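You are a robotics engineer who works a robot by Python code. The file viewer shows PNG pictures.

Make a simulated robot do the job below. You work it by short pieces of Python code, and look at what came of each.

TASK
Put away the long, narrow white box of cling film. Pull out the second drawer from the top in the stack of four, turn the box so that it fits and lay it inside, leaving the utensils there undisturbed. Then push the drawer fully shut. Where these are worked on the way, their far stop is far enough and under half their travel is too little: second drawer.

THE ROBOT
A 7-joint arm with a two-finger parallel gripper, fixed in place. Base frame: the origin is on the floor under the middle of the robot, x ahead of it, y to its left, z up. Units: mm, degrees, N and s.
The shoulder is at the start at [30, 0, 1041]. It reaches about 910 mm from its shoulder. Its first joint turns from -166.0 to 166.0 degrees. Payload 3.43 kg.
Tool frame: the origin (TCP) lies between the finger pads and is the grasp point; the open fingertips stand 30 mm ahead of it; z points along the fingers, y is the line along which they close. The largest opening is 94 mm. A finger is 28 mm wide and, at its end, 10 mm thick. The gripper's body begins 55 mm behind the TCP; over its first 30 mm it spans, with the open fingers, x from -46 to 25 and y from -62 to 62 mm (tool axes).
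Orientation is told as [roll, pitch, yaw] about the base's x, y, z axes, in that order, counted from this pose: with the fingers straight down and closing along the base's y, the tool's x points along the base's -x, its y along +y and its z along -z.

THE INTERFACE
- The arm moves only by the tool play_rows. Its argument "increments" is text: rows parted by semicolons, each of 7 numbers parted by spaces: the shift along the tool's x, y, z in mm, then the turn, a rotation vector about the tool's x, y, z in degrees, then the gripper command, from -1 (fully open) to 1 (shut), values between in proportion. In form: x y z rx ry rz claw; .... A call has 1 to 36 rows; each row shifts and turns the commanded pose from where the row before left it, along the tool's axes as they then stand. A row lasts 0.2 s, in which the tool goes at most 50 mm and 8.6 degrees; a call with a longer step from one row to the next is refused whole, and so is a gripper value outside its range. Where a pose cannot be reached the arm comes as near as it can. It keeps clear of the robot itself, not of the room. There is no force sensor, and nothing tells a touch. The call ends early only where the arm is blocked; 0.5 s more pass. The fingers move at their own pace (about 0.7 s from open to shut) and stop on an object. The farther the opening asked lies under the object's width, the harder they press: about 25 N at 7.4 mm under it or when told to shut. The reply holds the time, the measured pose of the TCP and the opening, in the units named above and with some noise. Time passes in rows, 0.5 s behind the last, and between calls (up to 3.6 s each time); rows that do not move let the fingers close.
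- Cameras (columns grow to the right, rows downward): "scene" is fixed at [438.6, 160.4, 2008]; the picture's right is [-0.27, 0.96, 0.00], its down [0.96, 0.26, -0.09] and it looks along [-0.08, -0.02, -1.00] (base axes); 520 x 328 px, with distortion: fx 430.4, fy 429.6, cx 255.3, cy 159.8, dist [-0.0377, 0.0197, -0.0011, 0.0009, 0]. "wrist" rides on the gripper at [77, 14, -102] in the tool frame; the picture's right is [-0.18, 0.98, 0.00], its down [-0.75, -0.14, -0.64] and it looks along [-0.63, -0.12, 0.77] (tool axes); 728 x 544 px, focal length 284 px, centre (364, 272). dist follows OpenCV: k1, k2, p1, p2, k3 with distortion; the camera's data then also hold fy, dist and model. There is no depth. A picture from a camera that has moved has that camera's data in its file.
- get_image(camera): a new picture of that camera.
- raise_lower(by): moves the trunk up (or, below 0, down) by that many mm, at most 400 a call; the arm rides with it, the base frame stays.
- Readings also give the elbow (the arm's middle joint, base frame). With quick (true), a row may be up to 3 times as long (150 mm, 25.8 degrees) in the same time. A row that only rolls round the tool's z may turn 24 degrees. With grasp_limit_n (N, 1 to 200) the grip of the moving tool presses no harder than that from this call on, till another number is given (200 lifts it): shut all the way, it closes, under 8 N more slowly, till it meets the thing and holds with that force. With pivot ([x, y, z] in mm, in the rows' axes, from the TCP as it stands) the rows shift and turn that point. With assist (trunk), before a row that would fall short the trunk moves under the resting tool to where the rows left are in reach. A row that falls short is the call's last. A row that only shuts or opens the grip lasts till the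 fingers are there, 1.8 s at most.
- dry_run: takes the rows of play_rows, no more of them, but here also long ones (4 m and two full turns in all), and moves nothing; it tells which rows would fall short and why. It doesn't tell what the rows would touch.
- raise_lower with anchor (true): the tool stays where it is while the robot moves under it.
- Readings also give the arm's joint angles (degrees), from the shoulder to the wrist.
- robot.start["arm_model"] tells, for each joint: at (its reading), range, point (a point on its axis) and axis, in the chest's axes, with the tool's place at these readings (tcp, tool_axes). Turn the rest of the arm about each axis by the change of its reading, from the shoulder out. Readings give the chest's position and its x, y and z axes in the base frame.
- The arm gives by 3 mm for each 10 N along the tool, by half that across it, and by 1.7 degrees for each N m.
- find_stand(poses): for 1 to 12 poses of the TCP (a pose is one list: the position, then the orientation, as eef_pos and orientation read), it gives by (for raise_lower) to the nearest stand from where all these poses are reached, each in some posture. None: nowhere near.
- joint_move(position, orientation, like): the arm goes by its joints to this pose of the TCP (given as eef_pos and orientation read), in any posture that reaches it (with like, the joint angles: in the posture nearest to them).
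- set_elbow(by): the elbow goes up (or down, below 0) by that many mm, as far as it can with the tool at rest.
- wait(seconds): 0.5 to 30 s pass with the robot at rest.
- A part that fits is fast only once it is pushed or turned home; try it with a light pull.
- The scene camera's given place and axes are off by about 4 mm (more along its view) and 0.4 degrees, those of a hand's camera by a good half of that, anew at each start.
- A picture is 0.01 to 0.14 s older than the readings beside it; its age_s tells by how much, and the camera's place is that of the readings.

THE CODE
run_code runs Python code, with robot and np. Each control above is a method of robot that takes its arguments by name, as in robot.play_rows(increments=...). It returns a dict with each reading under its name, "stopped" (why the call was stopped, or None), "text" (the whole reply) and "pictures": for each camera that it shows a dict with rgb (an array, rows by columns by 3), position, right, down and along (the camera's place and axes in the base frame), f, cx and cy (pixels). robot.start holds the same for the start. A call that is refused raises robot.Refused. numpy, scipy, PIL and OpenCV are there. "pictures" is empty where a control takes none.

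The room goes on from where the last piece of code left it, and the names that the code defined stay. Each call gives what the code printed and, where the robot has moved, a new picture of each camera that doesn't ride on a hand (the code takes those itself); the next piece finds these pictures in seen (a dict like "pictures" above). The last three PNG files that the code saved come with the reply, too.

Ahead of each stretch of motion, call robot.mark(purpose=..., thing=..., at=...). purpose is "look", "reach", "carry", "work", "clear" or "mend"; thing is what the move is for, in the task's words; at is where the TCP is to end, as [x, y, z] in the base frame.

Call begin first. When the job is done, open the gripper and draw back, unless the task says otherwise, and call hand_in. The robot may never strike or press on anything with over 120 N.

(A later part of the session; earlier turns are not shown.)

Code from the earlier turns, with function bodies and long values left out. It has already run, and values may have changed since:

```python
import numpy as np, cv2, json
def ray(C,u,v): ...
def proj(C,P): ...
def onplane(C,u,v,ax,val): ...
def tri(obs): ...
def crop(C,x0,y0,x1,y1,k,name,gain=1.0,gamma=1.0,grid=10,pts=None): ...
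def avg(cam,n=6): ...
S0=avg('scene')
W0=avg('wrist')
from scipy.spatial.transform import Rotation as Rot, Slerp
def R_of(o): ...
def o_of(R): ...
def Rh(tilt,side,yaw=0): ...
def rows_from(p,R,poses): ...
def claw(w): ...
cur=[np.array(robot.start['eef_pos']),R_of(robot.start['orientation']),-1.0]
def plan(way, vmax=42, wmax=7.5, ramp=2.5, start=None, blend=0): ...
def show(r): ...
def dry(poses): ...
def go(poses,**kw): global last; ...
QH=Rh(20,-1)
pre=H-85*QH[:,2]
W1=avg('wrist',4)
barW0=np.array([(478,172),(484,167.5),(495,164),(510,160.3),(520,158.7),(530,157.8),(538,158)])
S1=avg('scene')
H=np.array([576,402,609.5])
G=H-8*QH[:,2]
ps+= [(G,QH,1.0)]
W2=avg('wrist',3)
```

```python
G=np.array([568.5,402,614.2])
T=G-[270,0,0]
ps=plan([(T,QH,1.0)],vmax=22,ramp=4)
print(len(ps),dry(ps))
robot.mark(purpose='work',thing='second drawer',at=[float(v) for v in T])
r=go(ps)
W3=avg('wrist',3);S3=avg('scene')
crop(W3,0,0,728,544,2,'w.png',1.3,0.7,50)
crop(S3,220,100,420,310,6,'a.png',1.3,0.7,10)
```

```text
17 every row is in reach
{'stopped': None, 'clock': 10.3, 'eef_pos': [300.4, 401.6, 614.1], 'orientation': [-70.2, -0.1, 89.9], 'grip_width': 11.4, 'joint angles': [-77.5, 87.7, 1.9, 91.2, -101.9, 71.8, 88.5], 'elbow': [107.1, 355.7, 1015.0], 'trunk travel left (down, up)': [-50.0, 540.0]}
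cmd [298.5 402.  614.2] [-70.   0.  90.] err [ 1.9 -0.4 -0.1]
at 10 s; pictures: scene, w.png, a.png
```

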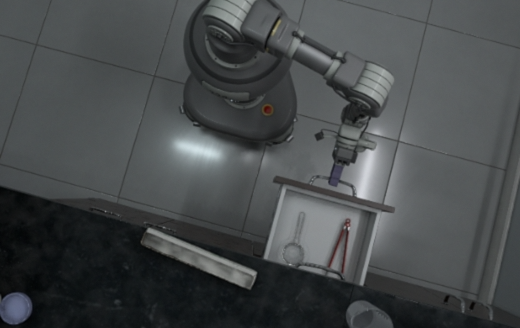

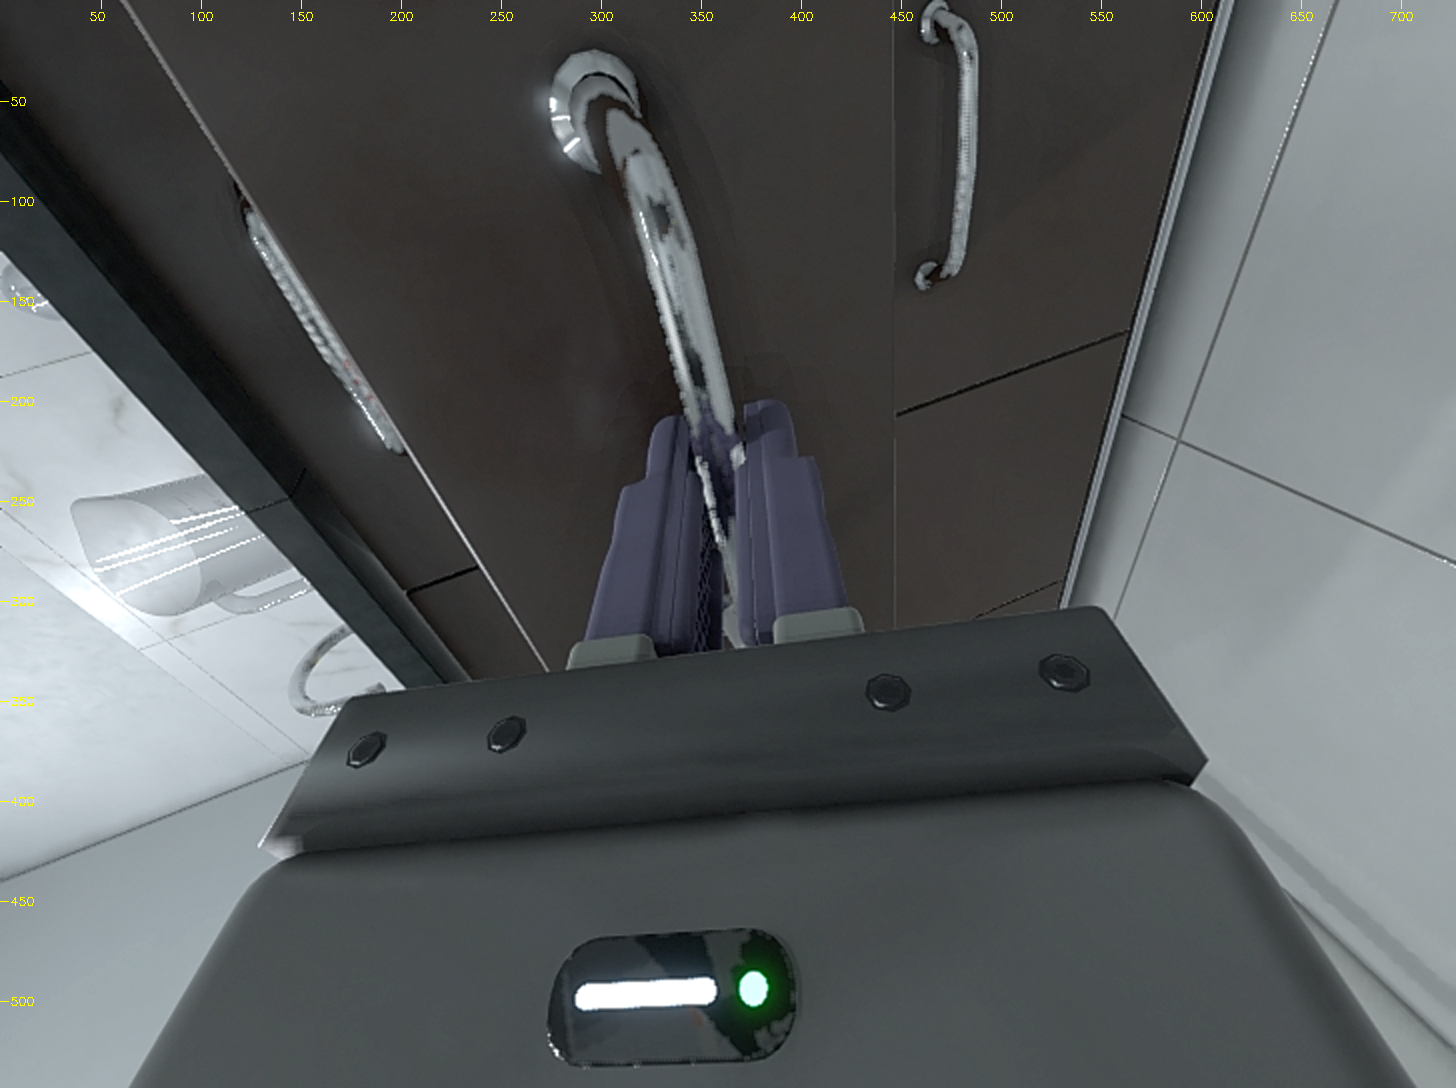

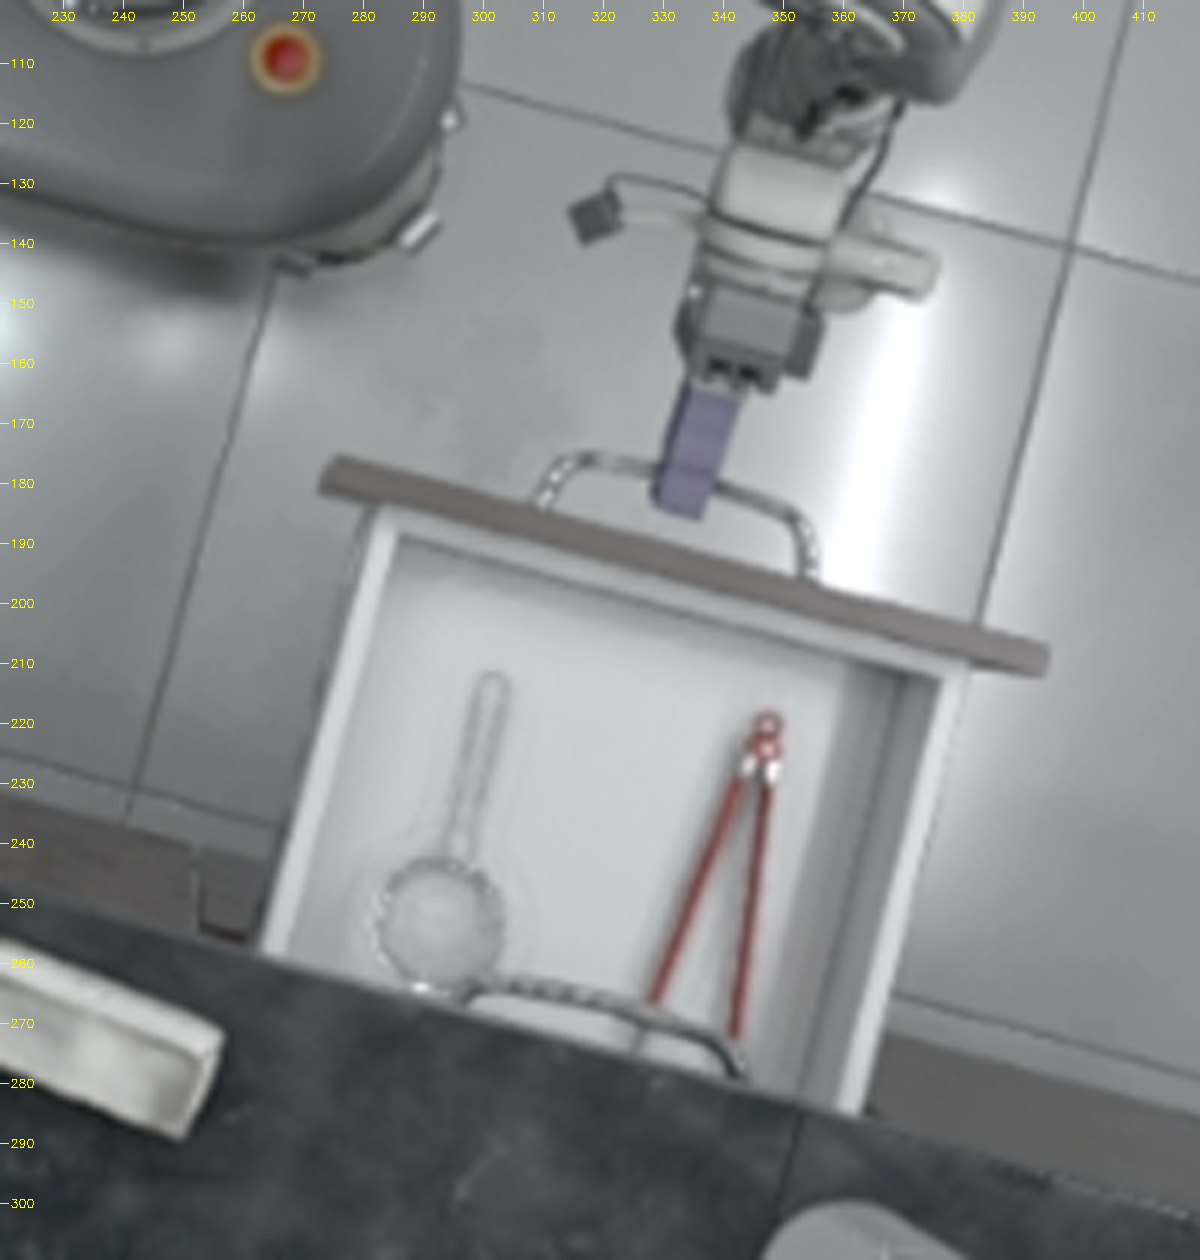

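```python
print('wall',[onplane(W0,u,v,2,858) for u,v in ((20,441),(700,385))])
for k,(u,v,z) in {'front L out':(275.3,175.3,686),'front L in':(272.3,181.3,686),'front R out':(394.3,207,686),'front R in':(393,212,686),'inner FL':(285.5,189,665),'inner FR':(376.3,212.7,665),'innerL back':(267,258.5,665),'innerR back':(358.5,284,665),'floor FR':(359,210,565),'floor R back':(344,278,565),
 'strainer tip':(302,212,570),'strainer R':(303,256,590),'strainer L':(281.5,251,590),'tongs top':(347.5,218,575),'tongs L':(327.5,266,575),'tongs L2':(324.5,275,575),'tongs R':(342,272,575),'bar':(339,180.5,611),'bar':(326,177,611),'h1':(319,264.3,755)}.items():
    print(k,onplane(S3,u,v,2,z))
for z in (900,905,910):
    a=[onplane(S0,u,v,2,z) for u,v in ((250,289.3),(140.5,243.5),(253.5,275.5),(145.5,231.8))]; b=[onplane(W0,u,v,2,z) for u,v in ((457,291),(283,299.5),(459,277),(280,285.5))]
    print(z,a,np.linalg.norm(a[0]-a[1]),'\n   ',b,np.linalg.norm(b[2]-b[3]))
```

```text
wall [array([ 1207.4, -1348.9,   858. ]), array([1202. ,  896.2,  858. ])]
front L out [359.3 202.4 686. ]
front L in [379.6 198.3 686. ]
front R out [357.  579.7 686. ]
front R in [372.9 579.5 686. ]
inner FL [390.9 244.9 665. ]
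inner FR [387.6 536.4 665. ]
innerL back [612.8 245.6 665. ]
innerR back [613.8 537.1 665. ]
floor FR [390.3 506.2 565. ]
floor R back [620.4 513.9 565. ]
strainer tip [446.9 323.6 570. ]
strainer R [583.8 361.1 590. ]
strainer L [586.7 289.5 590. ]
tongs top [426.3 473.5 575. ]
tongs L [595.7 449.3 575. ]
tongs L2 [626.5 447.2 575. ]
tongs R [602.  500.2 575. ]
bar [316.6 365.1 611. ]
h1 [577.7 388.2 755. ]
900 [array([668.2, 209.5, 900. ]), array([632.1, -90.5, 900. ]), array([632.6, 208.9, 900. ]), array([600.2, -86.5, 900. ])] 302.1859535804804 
    [array([670.6, 217.1, 900. ]), array([635.5, -90.3, 900. ]), array([638.1, 219.7, 900. ]), array([602., -83., 900.])] 304.75303362086606
905 [array([667.2, 209.3, 905. ]), array([631.3, -89.4, 905. ]), array([631.7, 208.7, 905. ]), array([599.5, -85.4, 905. ])] 300.8222985552977 
    [array([665.5, 215.8, 905. ]), array([630.9, -87.4, 905. ]), array([633.4, 218.3, 905. ]), array([597.8, -80.1, 905. ])] 300.51446569846183
910 [array([666.2, 209.1, 910. ]), array([630.4, -88.2, 910. ]), array([630.8, 208.5, 910. ]), array([598.7, -84.3, 910. ])] 299.45864353011507 
    [array([660.4, 214.5, 910. ]), array([626.2, -84.5, 910. ]), array([628.7, 216.9, 910. ]), array([593.6, -77.3, 910. ])] 296.2758977760576
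at 10 s; pictures: none, as the robot has not moved
```

```python
T=G-[400,0,0]
robot.mark(purpose='work',thing='second drawer',at=[float(v) for v in T])
ps=plan([(G-[345,0,0],QH,1.0)],vmax=16,ramp=2)
r=go(ps)
W4=robot.get_image(camera='wrist')['pictures']['wrist']
def foot(C):
    a=cv2.cvtColor(C['rgb'],cv2.COLOR_RGB2GRAY);t=cv2.cvtColor(W3['rgb'],cv2.COLOR_RGB2GRAY)[20:90,268:325]
    m=cv2.matchTemplate(a[0:160,220:380],t,cv2.TM_CCOEFF_NORMED);_,s,_,l=cv2.minMaxLoc(m);return (l[0]+220-268,l[1]-20,s)
f=foot(W4);print(f)
if not r['stopped'] and r['eef_pos'][0]-cur[0][0]<4.5 and abs(f[0])<3 and abs(f[1])<3:
    r=go(plan([(T,QH,1.0)],vmax=12,ramp=2))
W4=avg('wrist',3);S4=avg('scene');print(foot(W4))
crop(W4,0,0,728,544,2,'w.png',1.3,0.7,50)
crop(S4,220,80,430,310,5,'a.png',1.1,0.9,10)
```

```text
{'stopped': None, 'clock': 12.1, 'eef_pos': [225.2, 400.4, 613.6], 'orientation': [-70.2, 0.0, 89.7], 'grip_width': 11.4, 'joint angles': [-82.8, 88.2, 7.5, 92.2, -96.6, 77.7, 89.6], 'elbow': [72.0, 362.2, 1019.9], 'trunk travel left (down, up)': [-50.0, 540.0]}
cmd [223.5 402.  614.2] [-70.   0.  90.] err [ 1.7 -1.6 -0.6]
(0, 0, 0.9515080451965332)
{'stopped': None, 'clock': 13.8, 'eef_pos': [169.9, 403.4, 614.2], 'orientation': [-70.2, 0.0, 89.7], 'grip_width': 11.4, 'joint angles': [-87.4, 88.8, 11.0, 91.6, -92.1, 81.2, 90.0], 'elbow': [38.9, 367.2, 1013.6], 'trunk travel left (down, up)': [-50.0, 540.0]}
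cmd [168.5 402.  614.2] [-70.   0.  90.] err [1.4 1.4 0. ]
(0, 0, 0.9212498068809509)
at 14 s; pictures: scene, w.png, a.png
```

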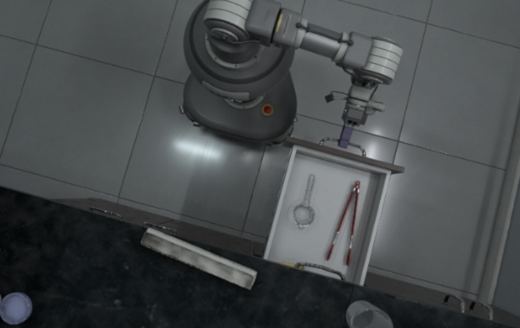

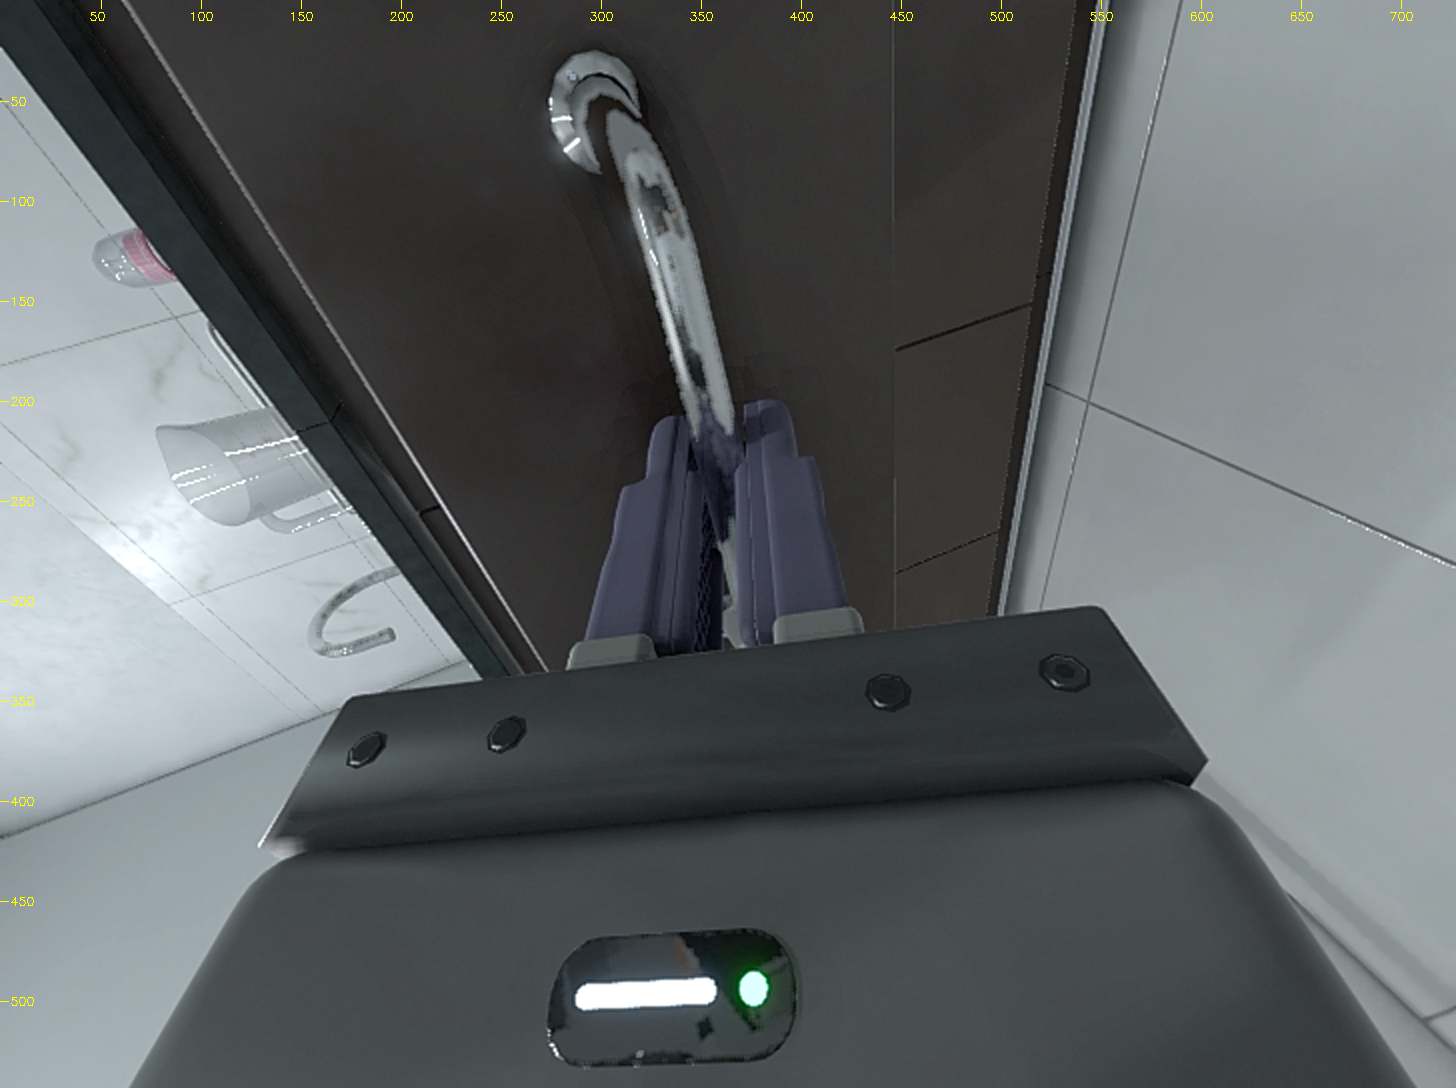

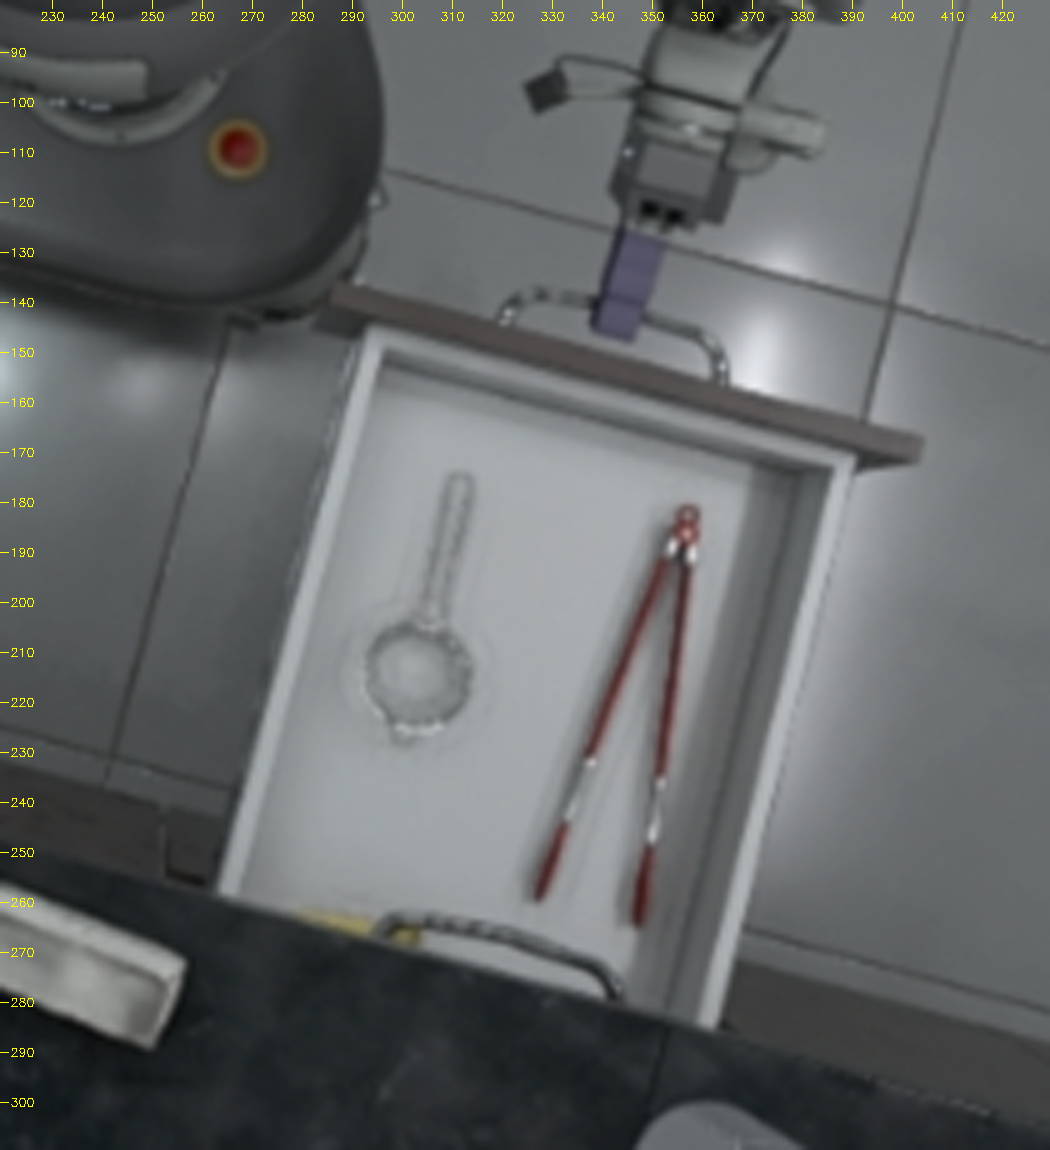

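```python
for k,(u,v,z) in {'inner FL':(295.7,149.5,665),'inner FR':(386.3,173.3,665),'strainer tip':(312,174,570),'strainer R':(314,217,590),'strainer L':(292.3,212,590),'tongs top':(357,180.5,575),'tongs L':(326,259.5,575),'tongs L2':(336.5,231,575),'tongs L3':(351.5,190,575),'yellow':(303.5,266,590),'yellow2':(281,262,590),'bar':(349,142.7,611)}.items():
    print(k,onplane(S4,u,v,2,z))
QB=R_of([0,0,83.4]); B=np.array([632,66,985.])
P0=cur[0].copy()
back=P0-48*QH[:,2]
ps1=[(P0,QH,claw(48))]+plan([(back,QH,claw(52))],vmax=24,ramp=1,start=[P0,QH,claw(48)])
print(len(ps1))
ps=plan([(back-[4,0,-4],QH,claw(54)),(np.array([135,395,770.]),Rh(45,-1),claw(60)),(np.array([380,255,975.]),R_of([-5,0,87]),claw(70)),(B,QB,claw(74))],start=[P0,QH,claw(48)],blend=1.2,vmax=44)
ps=[(P0,QH,claw(48))]+ps
print(len(ps),dry(ps))
for p,Q,g in ps: print(p,o_of(Q),'tips',p+30*Q[:,2]+28*Q[:,1],p+30*Q[:,2]-28*Q[:,1])
```

```text
inner FL [262.7 243.6 665. ]
inner FR [260.1 536.8 665. ]
strainer tip [315.7 323.3 570. ]
strainer R [452.2 363.4 590. ]
strainer L [455.2 290.6 590. ]
tongs top [297.4 473.1 575. ]
tongs L [576.5 439.2 575. ]
tongs L2 [477.3 449.  575. ]
tongs L3 [332.9 463.3 575. ]
yellow [614.5 371.  590. ]
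yellow2 [621.4 297.2 590. ]
bar [187.8 409.5 611. ]
5
24 every row is in reach
[168.5 402.  614.2] [-70.   0.  90.] tips [187.1 402.  577.6] [206.3 402.  630.3]
[160.8 402.  617.4] [-70.   0.  90.] tips [179.4 402.  580.8] [198.5 402.  633.5]
[139.5 401.9 628.1] [-69.7   0.   90. ] tips [157.9 401.9 591.5] [177.4 401.9 644. ]
[127.4 400.7 658.1] [-65.3   0.   90. ] tips [142.9 400.7 620.1] [166.3 400.7 671. ]
[126.2 398.9 693.9] [-59.1   0.   90. ] tips [137.6 398.9 654.5] [166.4 398.9 702.5]
[131.4 396.5 732.2] [-52.  -0.  90.] tips [137.8 396.5 691.6] [172.3 396.5 735.8]
[144.2 389.6 766.2] [-45.6  -0.   89.9] tips [146.  389.6 725.2] [185.2 389.5 765.2]
[166.  377.3 795.2] [-40.1  -0.1  89.6] tips [163.9 377.4 754.2] [206.7 377.  790.3]
[194.9 360.8 820.1] [-35.2  -0.2  89.3] tips [189.3 361.  779.5] [235.1 360.3 811.8]
[224.4 343.9 844.8] [-30.4  -0.2  88.9] tips [215.4 344.3 804.7] [263.7 343.2 833.1]
[253.8 327.1 869.4] [-25.6  -0.3  88.5] tips [241.5 327.6 830.3] [292.  326.2 854.5]
[283.3 310.3 894.1] [-20.8  -0.3  88.2] tips [267.8 310.9 856.1] [320.1 309.2 876. ]
[312.7 293.4 918.7] [-16.   -0.2  87.8] tips [294.1 294.3 882.2] [347.9 292.2 897.6]
[342.2 276.6 943.4] [-11.2  -0.1  87.5] tips [320.6 277.7 908.5] [375.4 275.2 919.4]
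[372.5 258.  962.9] [-7.3 -0.1 87.1] tips [348.6 259.2 929.6] [404.1 256.4 936.7]
[404.3 236.3 974.1] [-4.9 -0.  86.6] tips [379.  237.8 941.8] [434.7 234.6 946.6]
[437.5 211.8 977.3] [-3.9 -0.  86.2] tips [411.7 213.6 945.5] [467.4 209.9 949.2]
[471.1 186.7 978.6] [-3.2 -0.  85.7] tips [444.9 188.7 947.1] [500.6 184.5 950.2]
[504.6 161.6 979.9] [-2.5 -0.  85.2] tips [478.  163.8 948.7] [533.8 159.1 951.2]
[538.1 136.4 981.3] [-1.9 -0.  84.7] tips [511.2 138.9 950.4] [567.  133.8 952.2]
[571.6 111.3 982.6] [-1.2 -0.  84.3] tips [544.4 114.  952. ] [600.1 108.4 953.2]
[605.2  86.1 983.9] [-0.5 -0.  83.8] tips [577.6  89.1 953.7] [633.3  83.1 954.2]
[625.3  71.  984.7] [-0.1 -0.  83.5] tips [597.5  74.2 954.7] [653.2  67.9 954.8]
[632.  66. 985.] [ 0.   0.  83.4] tips [604.2  69.2 955. ] [659.8  62.8 955. ]
at 14 s; pictures: scene
```

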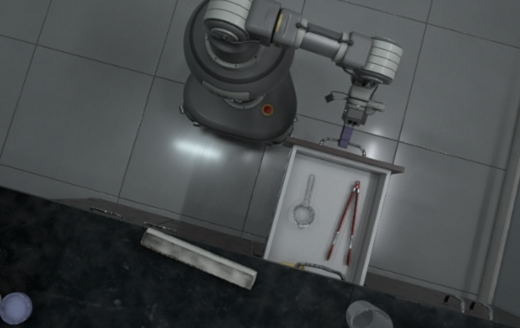

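```python
robot.mark(purpose='clear',thing='handle of the second drawer',at=[float(v) for v in back])
r=go([(P0,QH,claw(48))]+plan([(back,QH,claw(48))],vmax=30,ramp=1.2,start=[P0,QH,claw(48)]))
ps=plan([(np.array([135,395,770.]),Rh(45,-1),claw(60)),(np.array([380,255,975.]),R_of([-5,0,87]),claw(70)),(B,QB,claw(74))],blend=1.5,vmax=44,ramp=2)
t=dry(ps);print(len(ps),t)
assert 'every row' in t and r['grip_width']>40
robot.mark(purpose='reach',thing='box of cling film',at=[float(v) for v in B])
r=go(ps)
W5=avg('wrist',4);S5=avg('scene')
crop(W5,0,0,728,544,2,'w.png',1.1,0.8,50,proj(W5,[[632,66,905],[632,66,860]]))
```

```text
{'stopped': None, 'clock': 15.5, 'eef_pos': [123.2, 403.7, 629.5], 'orientation': [-70.1, 0.0, 89.8], 'grip_width': 48.7, 'joint angles': [-91.0, 86.9, 14.2, 92.7, -88.2, 84.2, 90.0], 'elbow': [14.2, 365.0, 1027.3], 'trunk travel left (down, up)': [-50.0, 540.0]}
cmd [123.4 402.  630.6] [-70.   0.  90.] err [-0.2  1.7 -1.1]
21 every row is in reach
{'stopped': None, 'clock': 20.6, 'eef_pos': [629.2, 66.9, 985.7], 'orientation': [0.2, 0.0, 83.5], 'grip_width': 73.6, 'joint angles': [14.7, 48.8, 40.0, 68.5, -30.5, 72.9, -59.4], 'elbow': [319.4, -51.0, 1258.4], 'trunk travel left (down, up)': [-50.0, 540.0]}
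cmd [632.  66. 985.] [ 0.   0.  83.4] err [-2.8  0.9  0.7]
at 21 s; pictures: scene, w.png
```

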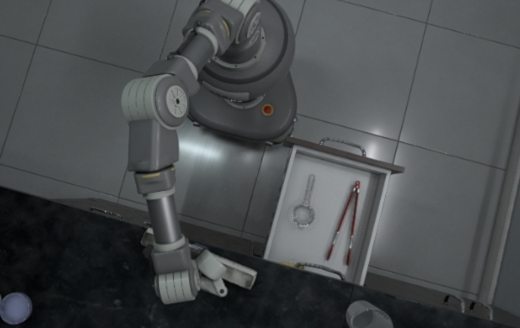

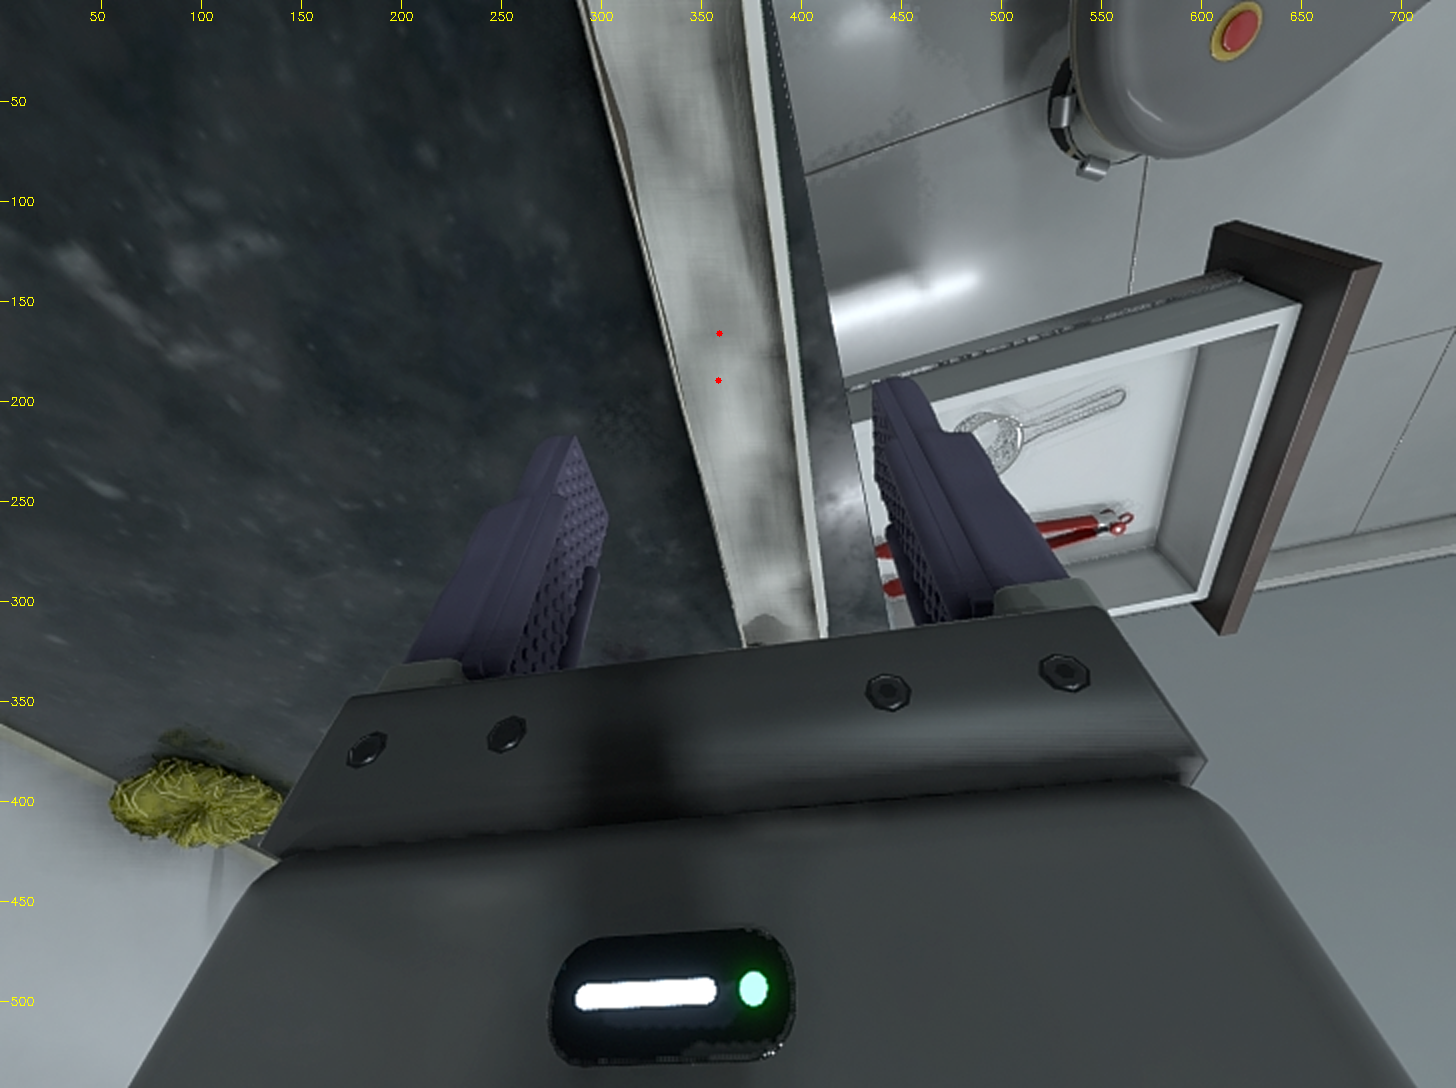

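```python
print(W5['position'])
crop(W5,420,100,700,330,5,'a.png',1.1,0.9,20)
crop(W5,280,0,450,330,4,'b.png',1.1,0.8,20)
crop(S5,255,130,410,295,7,'c.png',1.2,1.0,10)
```

```text
[ 605.4   -9.2 1086.9]
at 21 s; pictures: a.png, b.png, c.png
```

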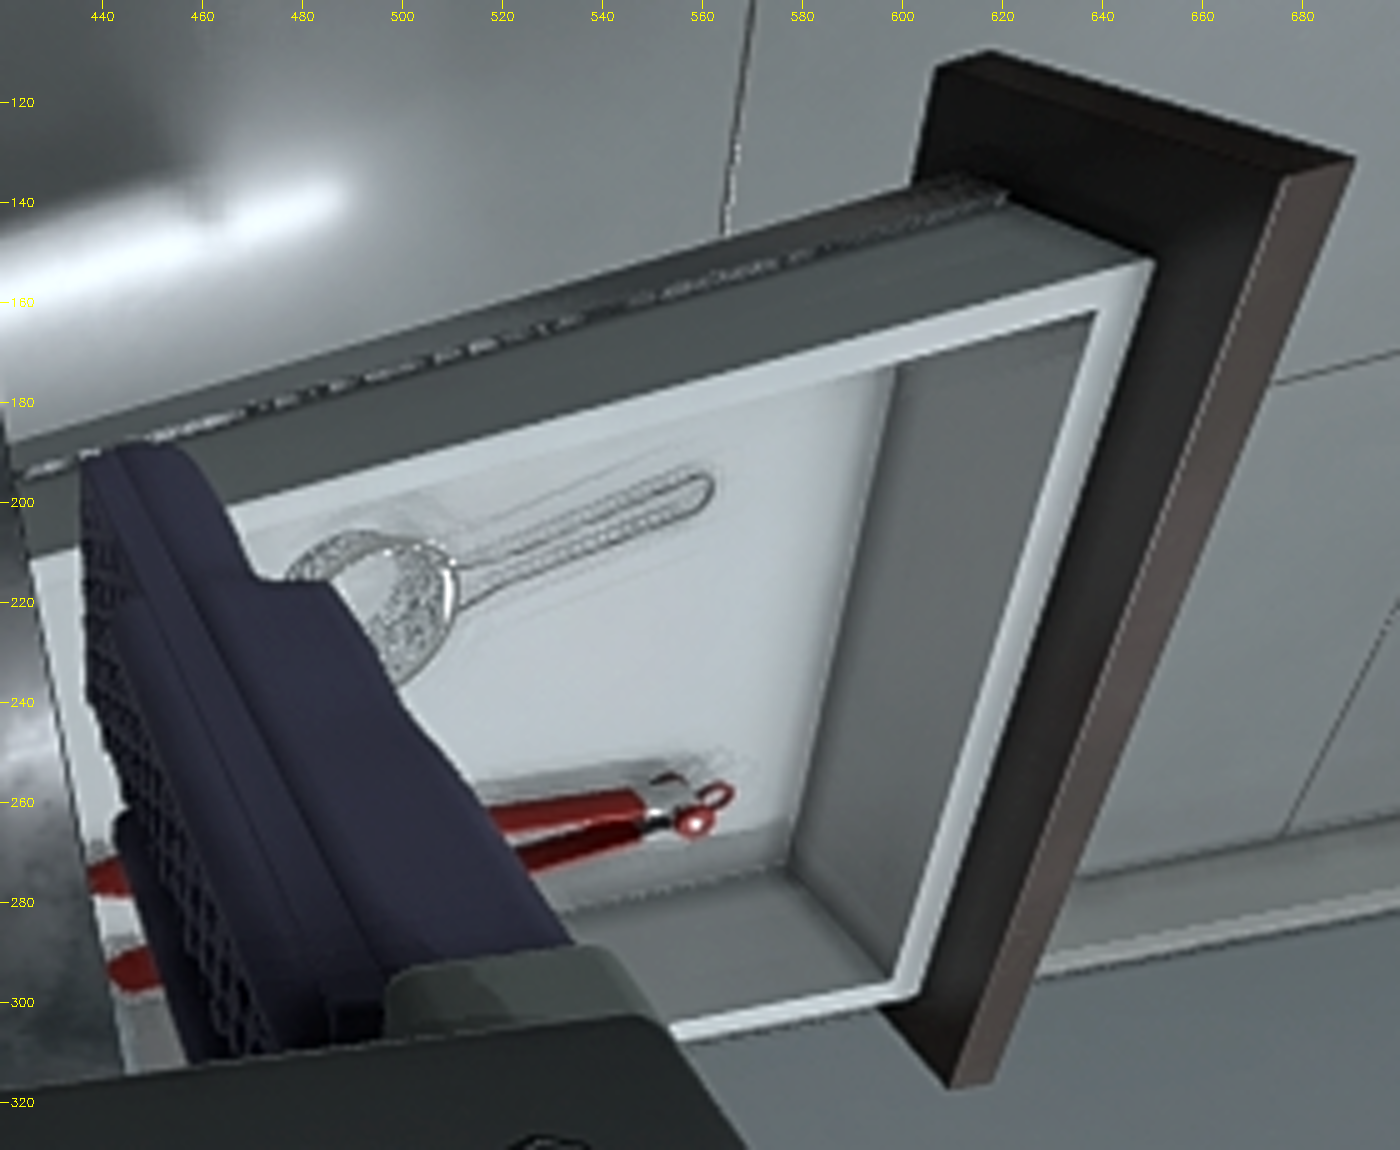

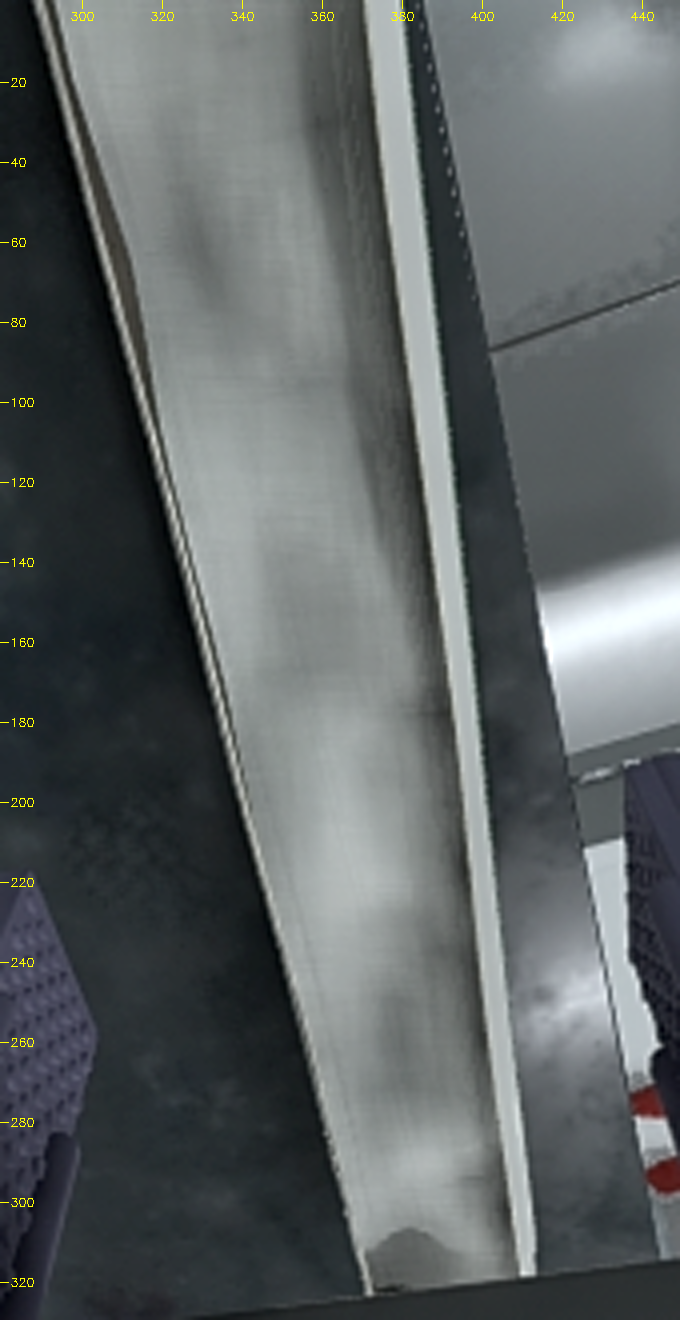

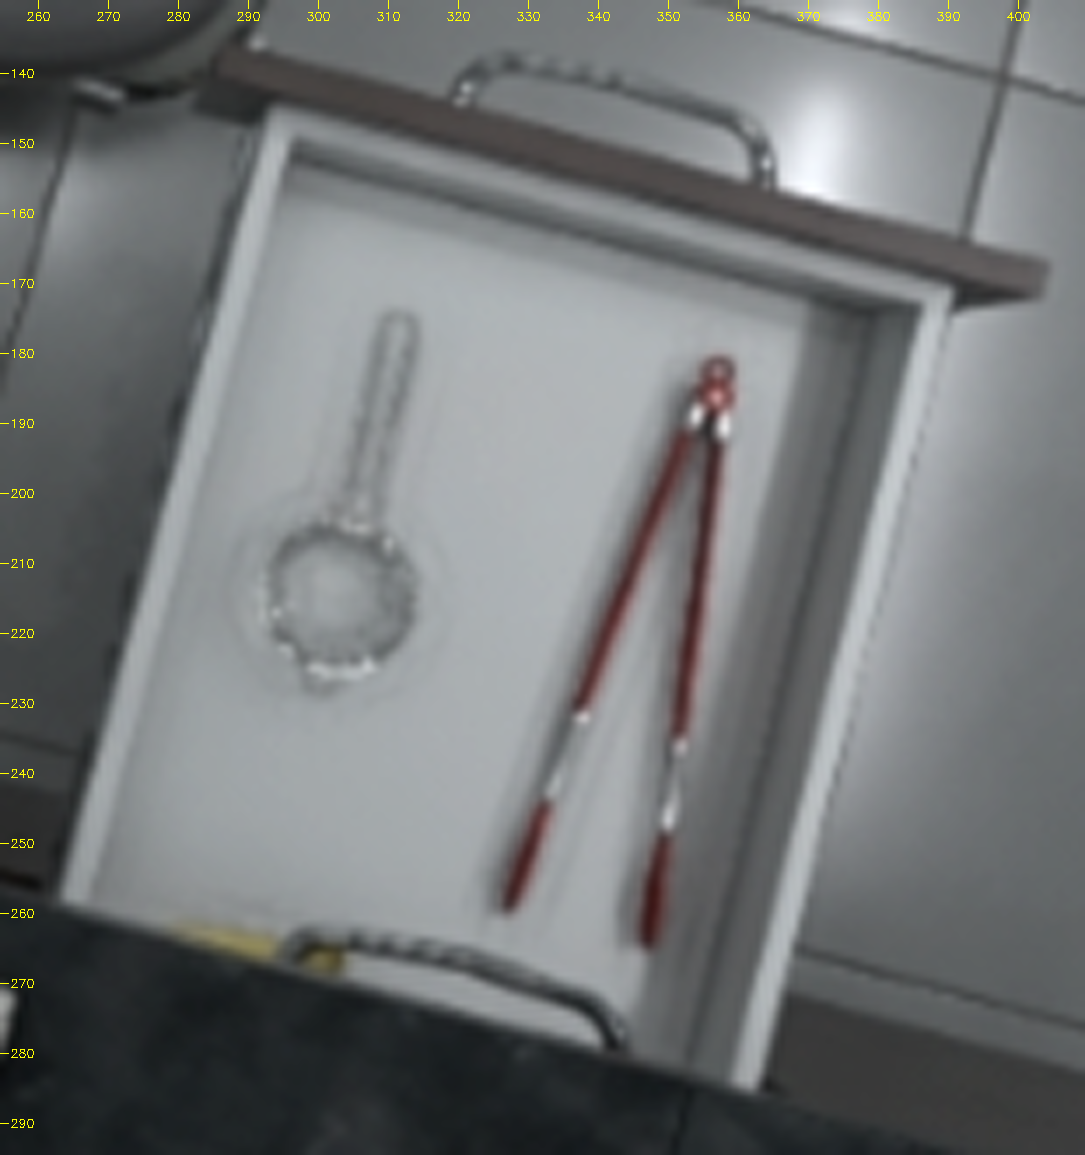

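```python
from scipy.optimize import least_squares
cams={'S':S0,'W0':W0,'W1':W1,'W2':W2,'W3':W3,'W4':W4,'W5':W5}
OBS={'seam':{'S':(353,284.7),'W0':(623.5,213),'W3':(145,248.5),'W4':(165,210.5)},
'h2L':{'S':(289,263.5),'W0':(474,183),'W1':(330.5,63),'W2':(297,56)},
'h2R':{'S':(333,275),'W0':(543.5,171.5),'W1':(371,252)},
'h3L':{'W1':(516,15),'W0':(458.5,162.5)},
'h3R':{'W0':(517,151.5),'W1':(495,205),'W2':(527,242.5)},
'h1R':{'W1':(228,310),'W0':(580.5,200)},
'botR':{'S':(341,265.5),'W0':(511,114.5),'W1':(684,200),'W3':(563.5,165)},
'bf+':{'S':(250,289.3),'W0':(457,291)},'bf-':{'S':(140.5,243.5),'W0':(283,299.5)},
'bn+':{'S':(253.5,275.5),'W0':(459,277)},'bn-':{'S':(145.5,231.8),'W0':(280,285.5)},'bn+b':{'S':(257,271.5),'W0':(456,256.5),'W5':(413.5,312)},
'fL':{'S':(286,136.3),'W5':(690.5,131)},'fR':{'S':(404.3,167),'W5':(617.5,316.3)},
'iFL':{'S':(295.7,149.5),'W5':(639,161.5)},'iFR':{'S':(386.3,173.3),'W5':(598.5,295.3)},'flFR':{'S':(379.5,176),'W5':(577,273.5)},
'stip':{'S':(311.8,174),'W5':(562.5,196.5)},'ring':{'S':(357.1,182.5),'W5':(562.5,258.3)},'tR':{'S':(347,265),'W5':(441,293.5)},'estop':{'S':(267.3,109),'W5':(618,15)}}
def corr(C,x):
    M=np.stack([C['right'],C['down'],C['along']],1); M2=M@Rot.from_rotvec(x[3:],degrees=True).as_matrix()
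    D=dict(C);D['position']=C['position']+M@x[:3];D['right'],D['down'],D['along']=M2.T;return D
KN=[('S',(317,246.5),np.array([492.8,394.8,645.7])+30*QH[:,2]+37*np.array([np.sin(np.radians(20)),0,np.cos(np.radians(20))]),0.7),
    ('S',(342.5,146.7),np.array([169.9,403.4,614.2])+30*QH[:,2]+15*np.array([np.sin(np.radians(20)),0,np.cos(np.radians(20))]),0.7)]
def fit():
    names=list(OBS);p0=[tri([(cams[c],*uv) for c,uv in OBS[n].items()])[0] for n in names]
    wn=[c for c in cams if c!='S']
    def res(x):
        cs={c:corr(cams[c],x[:6] if c=='S' else x[6:12]+x[12+6*wn.index(c):18+6*wn.index(c)]) for c in cams}
        o=12+6*len(wn)
        r=[x[:6]/[4,4,6,.4,.4,.4],x[6:12]/[2.3,2.3,2.3,.25,.25,.25],(x[12:o].reshape(-1,6)/[.6,.6,.6,.1,.1,.1]).ravel()]
        for i,n in enumerate(names):
            for c,uv in OBS[n].items(): r.append((proj(cs[c],x[o+3*i:o+3+3*i])[0]-uv)/(0.6 if c=='S' else 1.0))
        for c,uv,P,s in KN: r.append((proj(cs[c],P)[0]-uv)/s)
        return np.concatenate(r)
    s=least_squares(res,np.concatenate([np.zeros(12+6*len(wn)),np.ravel(p0)]),loss='soft_l1'); x=s.x;o=12+6*len(wn)
    print('scene',np.round(x[:6],2).tolist(),'wrist',np.round(x[6:12],2).tolist(),'rms',np.sqrt(np.mean(s.fun**2)))
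    return x[:6],x[6:12],{n:x[o+3*i:o+3+3*i] for i,n in enumerate(names)}
xs,xw,PT=fit()
for n,p in PT.items(): print(n,p)
Sc=corr(S0,xs);W5c=corr(W5,xw);W0c=corr(W0,xw)
def lineplane(C,a,b):
    o,d1=ray(C,*a);_,d2=ray(C,*b);n=np.cross(d1,d2);n/=np.linalg.norm(n);return n,n@o
def line2(p1,p2,ys):
    return [np.linalg.solve(np.array([p1[0],p2[0],[0,1,0]]),[p1[1],p2[1],y]) for y in ys]
print('far top',line2(lineplane(W5c,(288,0),(371,322)),lineplane(W0c,(290,299.8),(453,291.8)),(-80,66,210)))
print('near top',line2(lineplane(W5c,(370.5,0),(409,318)),lineplane(W0c,(285,285.3),(455,276.5)),(-80,66,210)))
print('near bottom',line2(lineplane(W5c,(381.5,0),(413.5,312)),lineplane(W0c,(288,264.3),(452,256)),(-80,66,210)))
print('edge',line2(lineplane(W5c,(385.5,0),(444,312)),lineplane(W0c,(320,259.5),(623.5,213)),(-80,66,210)))
```

```text
scene [3.25, 0.23, -8.76, 0.11, 0.22, 0.13] wrist [-0.8, -1.88, 0.84, -0.24, -0.09, 0.03] rms 0.9697769640154825
seam [598.7 485.1 836.6]
h2L [614.8 326.2 611.8]
h2R [613.  476.9 612.5]
h3L [618.5 326.3 466.6]
h3R [616.6 478.7 467.6]
h1R [615.3 482.9 755.4]
botR [629.  608.2  92.3]
bf+ [666.3 215.8 904. ]
bf- [628.1 -84.7 908. ]
bn+ [629.4 215.9 909.2]
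bn- [597.1 -80.3 905.4]
bn+b [622.6 222.5 879. ]
fL [227.2 210.1 681.6]
fR [224.4 593.9 679.5]
iFL [256.  252.6 652.1]
iFR [253.1 551.6 649.6]
flFR [257.3 552.1 576.1]
stip [312.3 332.1 572.7]
ring [300.5 483.1 585. ]
tR [572.1 518.8 579.7]
estop [ 70.6 123.3 253.4]
far top [array([629.2, -80. , 909.1]), array([646.6,  66. , 908.3]), array([663.8, 210. , 907.6])]
near top [array([592.5, -80. , 910.9]), array([610. ,  66. , 909.9]), array([627.3, 210. , 908.9])]
near bottom [array([585. , -80. , 863.8]), array([602.6,  66. , 863.7]), array([620. , 210. , 863.5])]
edge [array([589.6, -80. , 859.2]), array([589.6,  66. , 858.3]), array([589.7, 210. , 857.4])]
at 21 s; pictures: none, as the robot has not moved
```

```python
OBS['seam']={'S':(353,284.7),'W0':(623.5,213)}; OBS['bn+b'].pop('W5')
xs,xw,PT=fit()
for n,p in PT.items(): print(n,p)
Sc=corr(S0,xs);W5c=corr(W5,xw);W0c=corr(W0,xw)
print('far top',line2(lineplane(W5c,(288,0),(371,322)),lineplane(W0c,(290,299.8),(453,291.8)),(-80,66,210)))
print('near top',line2(lineplane(W5c,(370.5,0),(409,318)),lineplane(W0c,(285,285.3),(455,276.5)),(-80,66,210)))
print('near bottom',line2(lineplane(W5c,(381.5,0),(413.5,312)),lineplane(W0c,(288,264.3),(452,256)),(-80,66,210)))
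print('near green',line2(lineplane(W5c,(381.5,0),(413.5,312)),lineplane(W0c,(285,273),(455,263.7)),(-80,66,210)))
print('edge',line2(lineplane(W5c,(385.5,0),(444,312)),lineplane(W0c,(320,259.5),(623.5,213)),(-80,66,210)))
for k,(u,v,z) in {'strainer R':(314,217,595),'strainer R2':(311,207,595),'tongs L':(326,259.5,580),'tongs L2':(336.5,231,580),'tongs L3':(351.5,190,580),'yellow':(303.5,266,590),'h1':(319,264,756)}.items():
    print(k,onplane(Sc,u,v,2,z))
print('floor line',[onplane(W5c,u,v,0,PT['iFR'][0]) for u,v in ((577,273.5),(598,174))], onplane(W5c,577,273.5,1,PT['iFR'][1]))
```

```text
scene [3.5, -1.68, -6.85, 0.06, 0.25, 0.2] wrist [-0.83, -1.49, 1.61, -0.04, -0.04, 0.39] rms 0.46860943017641177
seam [590.7 480.  857.9]
h2L [614.1 326.5 611.2]
h2R [612.6 476.6 612.3]
h3L [617.8 327.1 465.7]
h3R [617.7 480.5 466.1]
h1R [617.  483.  755.2]
botR [628.7 611.5  89.3]
bf+ [664.8 215.3 904.3]
bf- [626.6 -84.9 906. ]
bn+ [627.9 215.4 909.9]
bn- [595.5 -80.3 903.5]
bn+b [624.1 223.3 861. ]
fL [227.2 210.9 684.7]
fR [225.  593.7 681.6]
iFL [255.8 253.2 655. ]
iFR [253.5 551.4 651.8]
flFR [257.6 551.7 578.7]
stip [311.9 332.1 575.6]
ring [300.3 482.9 587.3]
tR [571.4 518.8 579.3]
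estop [ 72.3 123.9 265.1]
far top [array([628.6, -80. , 906.6]), array([646.4,  66. , 906.8]), array([663.9, 210. , 907. ])]
near top [array([591.4, -80. , 908.9]), array([609.6,  66. , 908.6]), array([627.5, 210. , 908.3])]
near bottom [array([583.6, -80. , 862.1]), array([601.9,  66. , 862.6]), array([620. , 210. , 863.1])]
near green [array([585. , -80. , 884.4]), array([603.2,  66. , 883.8]), array([621.2, 210. , 883.1])]
edge [array([588.2, -80. , 857.6]), array([588.9,  66. , 857.3]), array([589.7, 210. , 857.1])]
strainer R [448.  371.9 595. ]
strainer R2 [418.9 354.1 595. ]
tongs L [572.8 447.4 580. ]
tongs L2 [473.5 457.7 580. ]
tongs L3 [328.9 472.6 580. ]
yellow [611.3 379.6 590. ]
h1 [573.8 396.2 756. ]
floor line [array([253.5, 553.7, 575.4]), array([253.5, 305.7, 573.1])] [254.9 551.4 577.5]
at 21 s; pictures: none, as the robot has not moved
```

```python
QB=R_of([0,0,83.0]); GB=np.array([625.5,67.5,903.])
ps=plan([(GB,QB,claw(70))],vmax=24,ramp=2)
robot.mark(purpose='reach',thing='box of cling film',at=[float(v) for v in GB])
r=go(ps+[(GB,QB,claw(70)),(GB,QB,1.0),(GB,QB,1.0)],grasp_limit_n=18)
W6=avg('wrist',3)
crop(W6,0,0,728,544,2,'w.png',1.1,0.8,50)
```

```text
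{'stopped': None, 'clock': 23.9, 'eef_pos': [624.1, 66.4, 903.2], 'orientation': [0.1, 0.2, 82.9], 'grip_width': 47.7, 'joint angles': [14.9, 53.6, 38.4, 74.7, -34.2, 63.3, -55.6], 'elbow': [335.1, -57.1, 1235.3], 'trunk travel left (down, up)': [-50.0, 540.0]}
cmd [625.5  67.5 903. ] [ 0.  0. 83.] err [-1.4 -1.1  0.2]
at 24 s; pictures: scene, w.png
```

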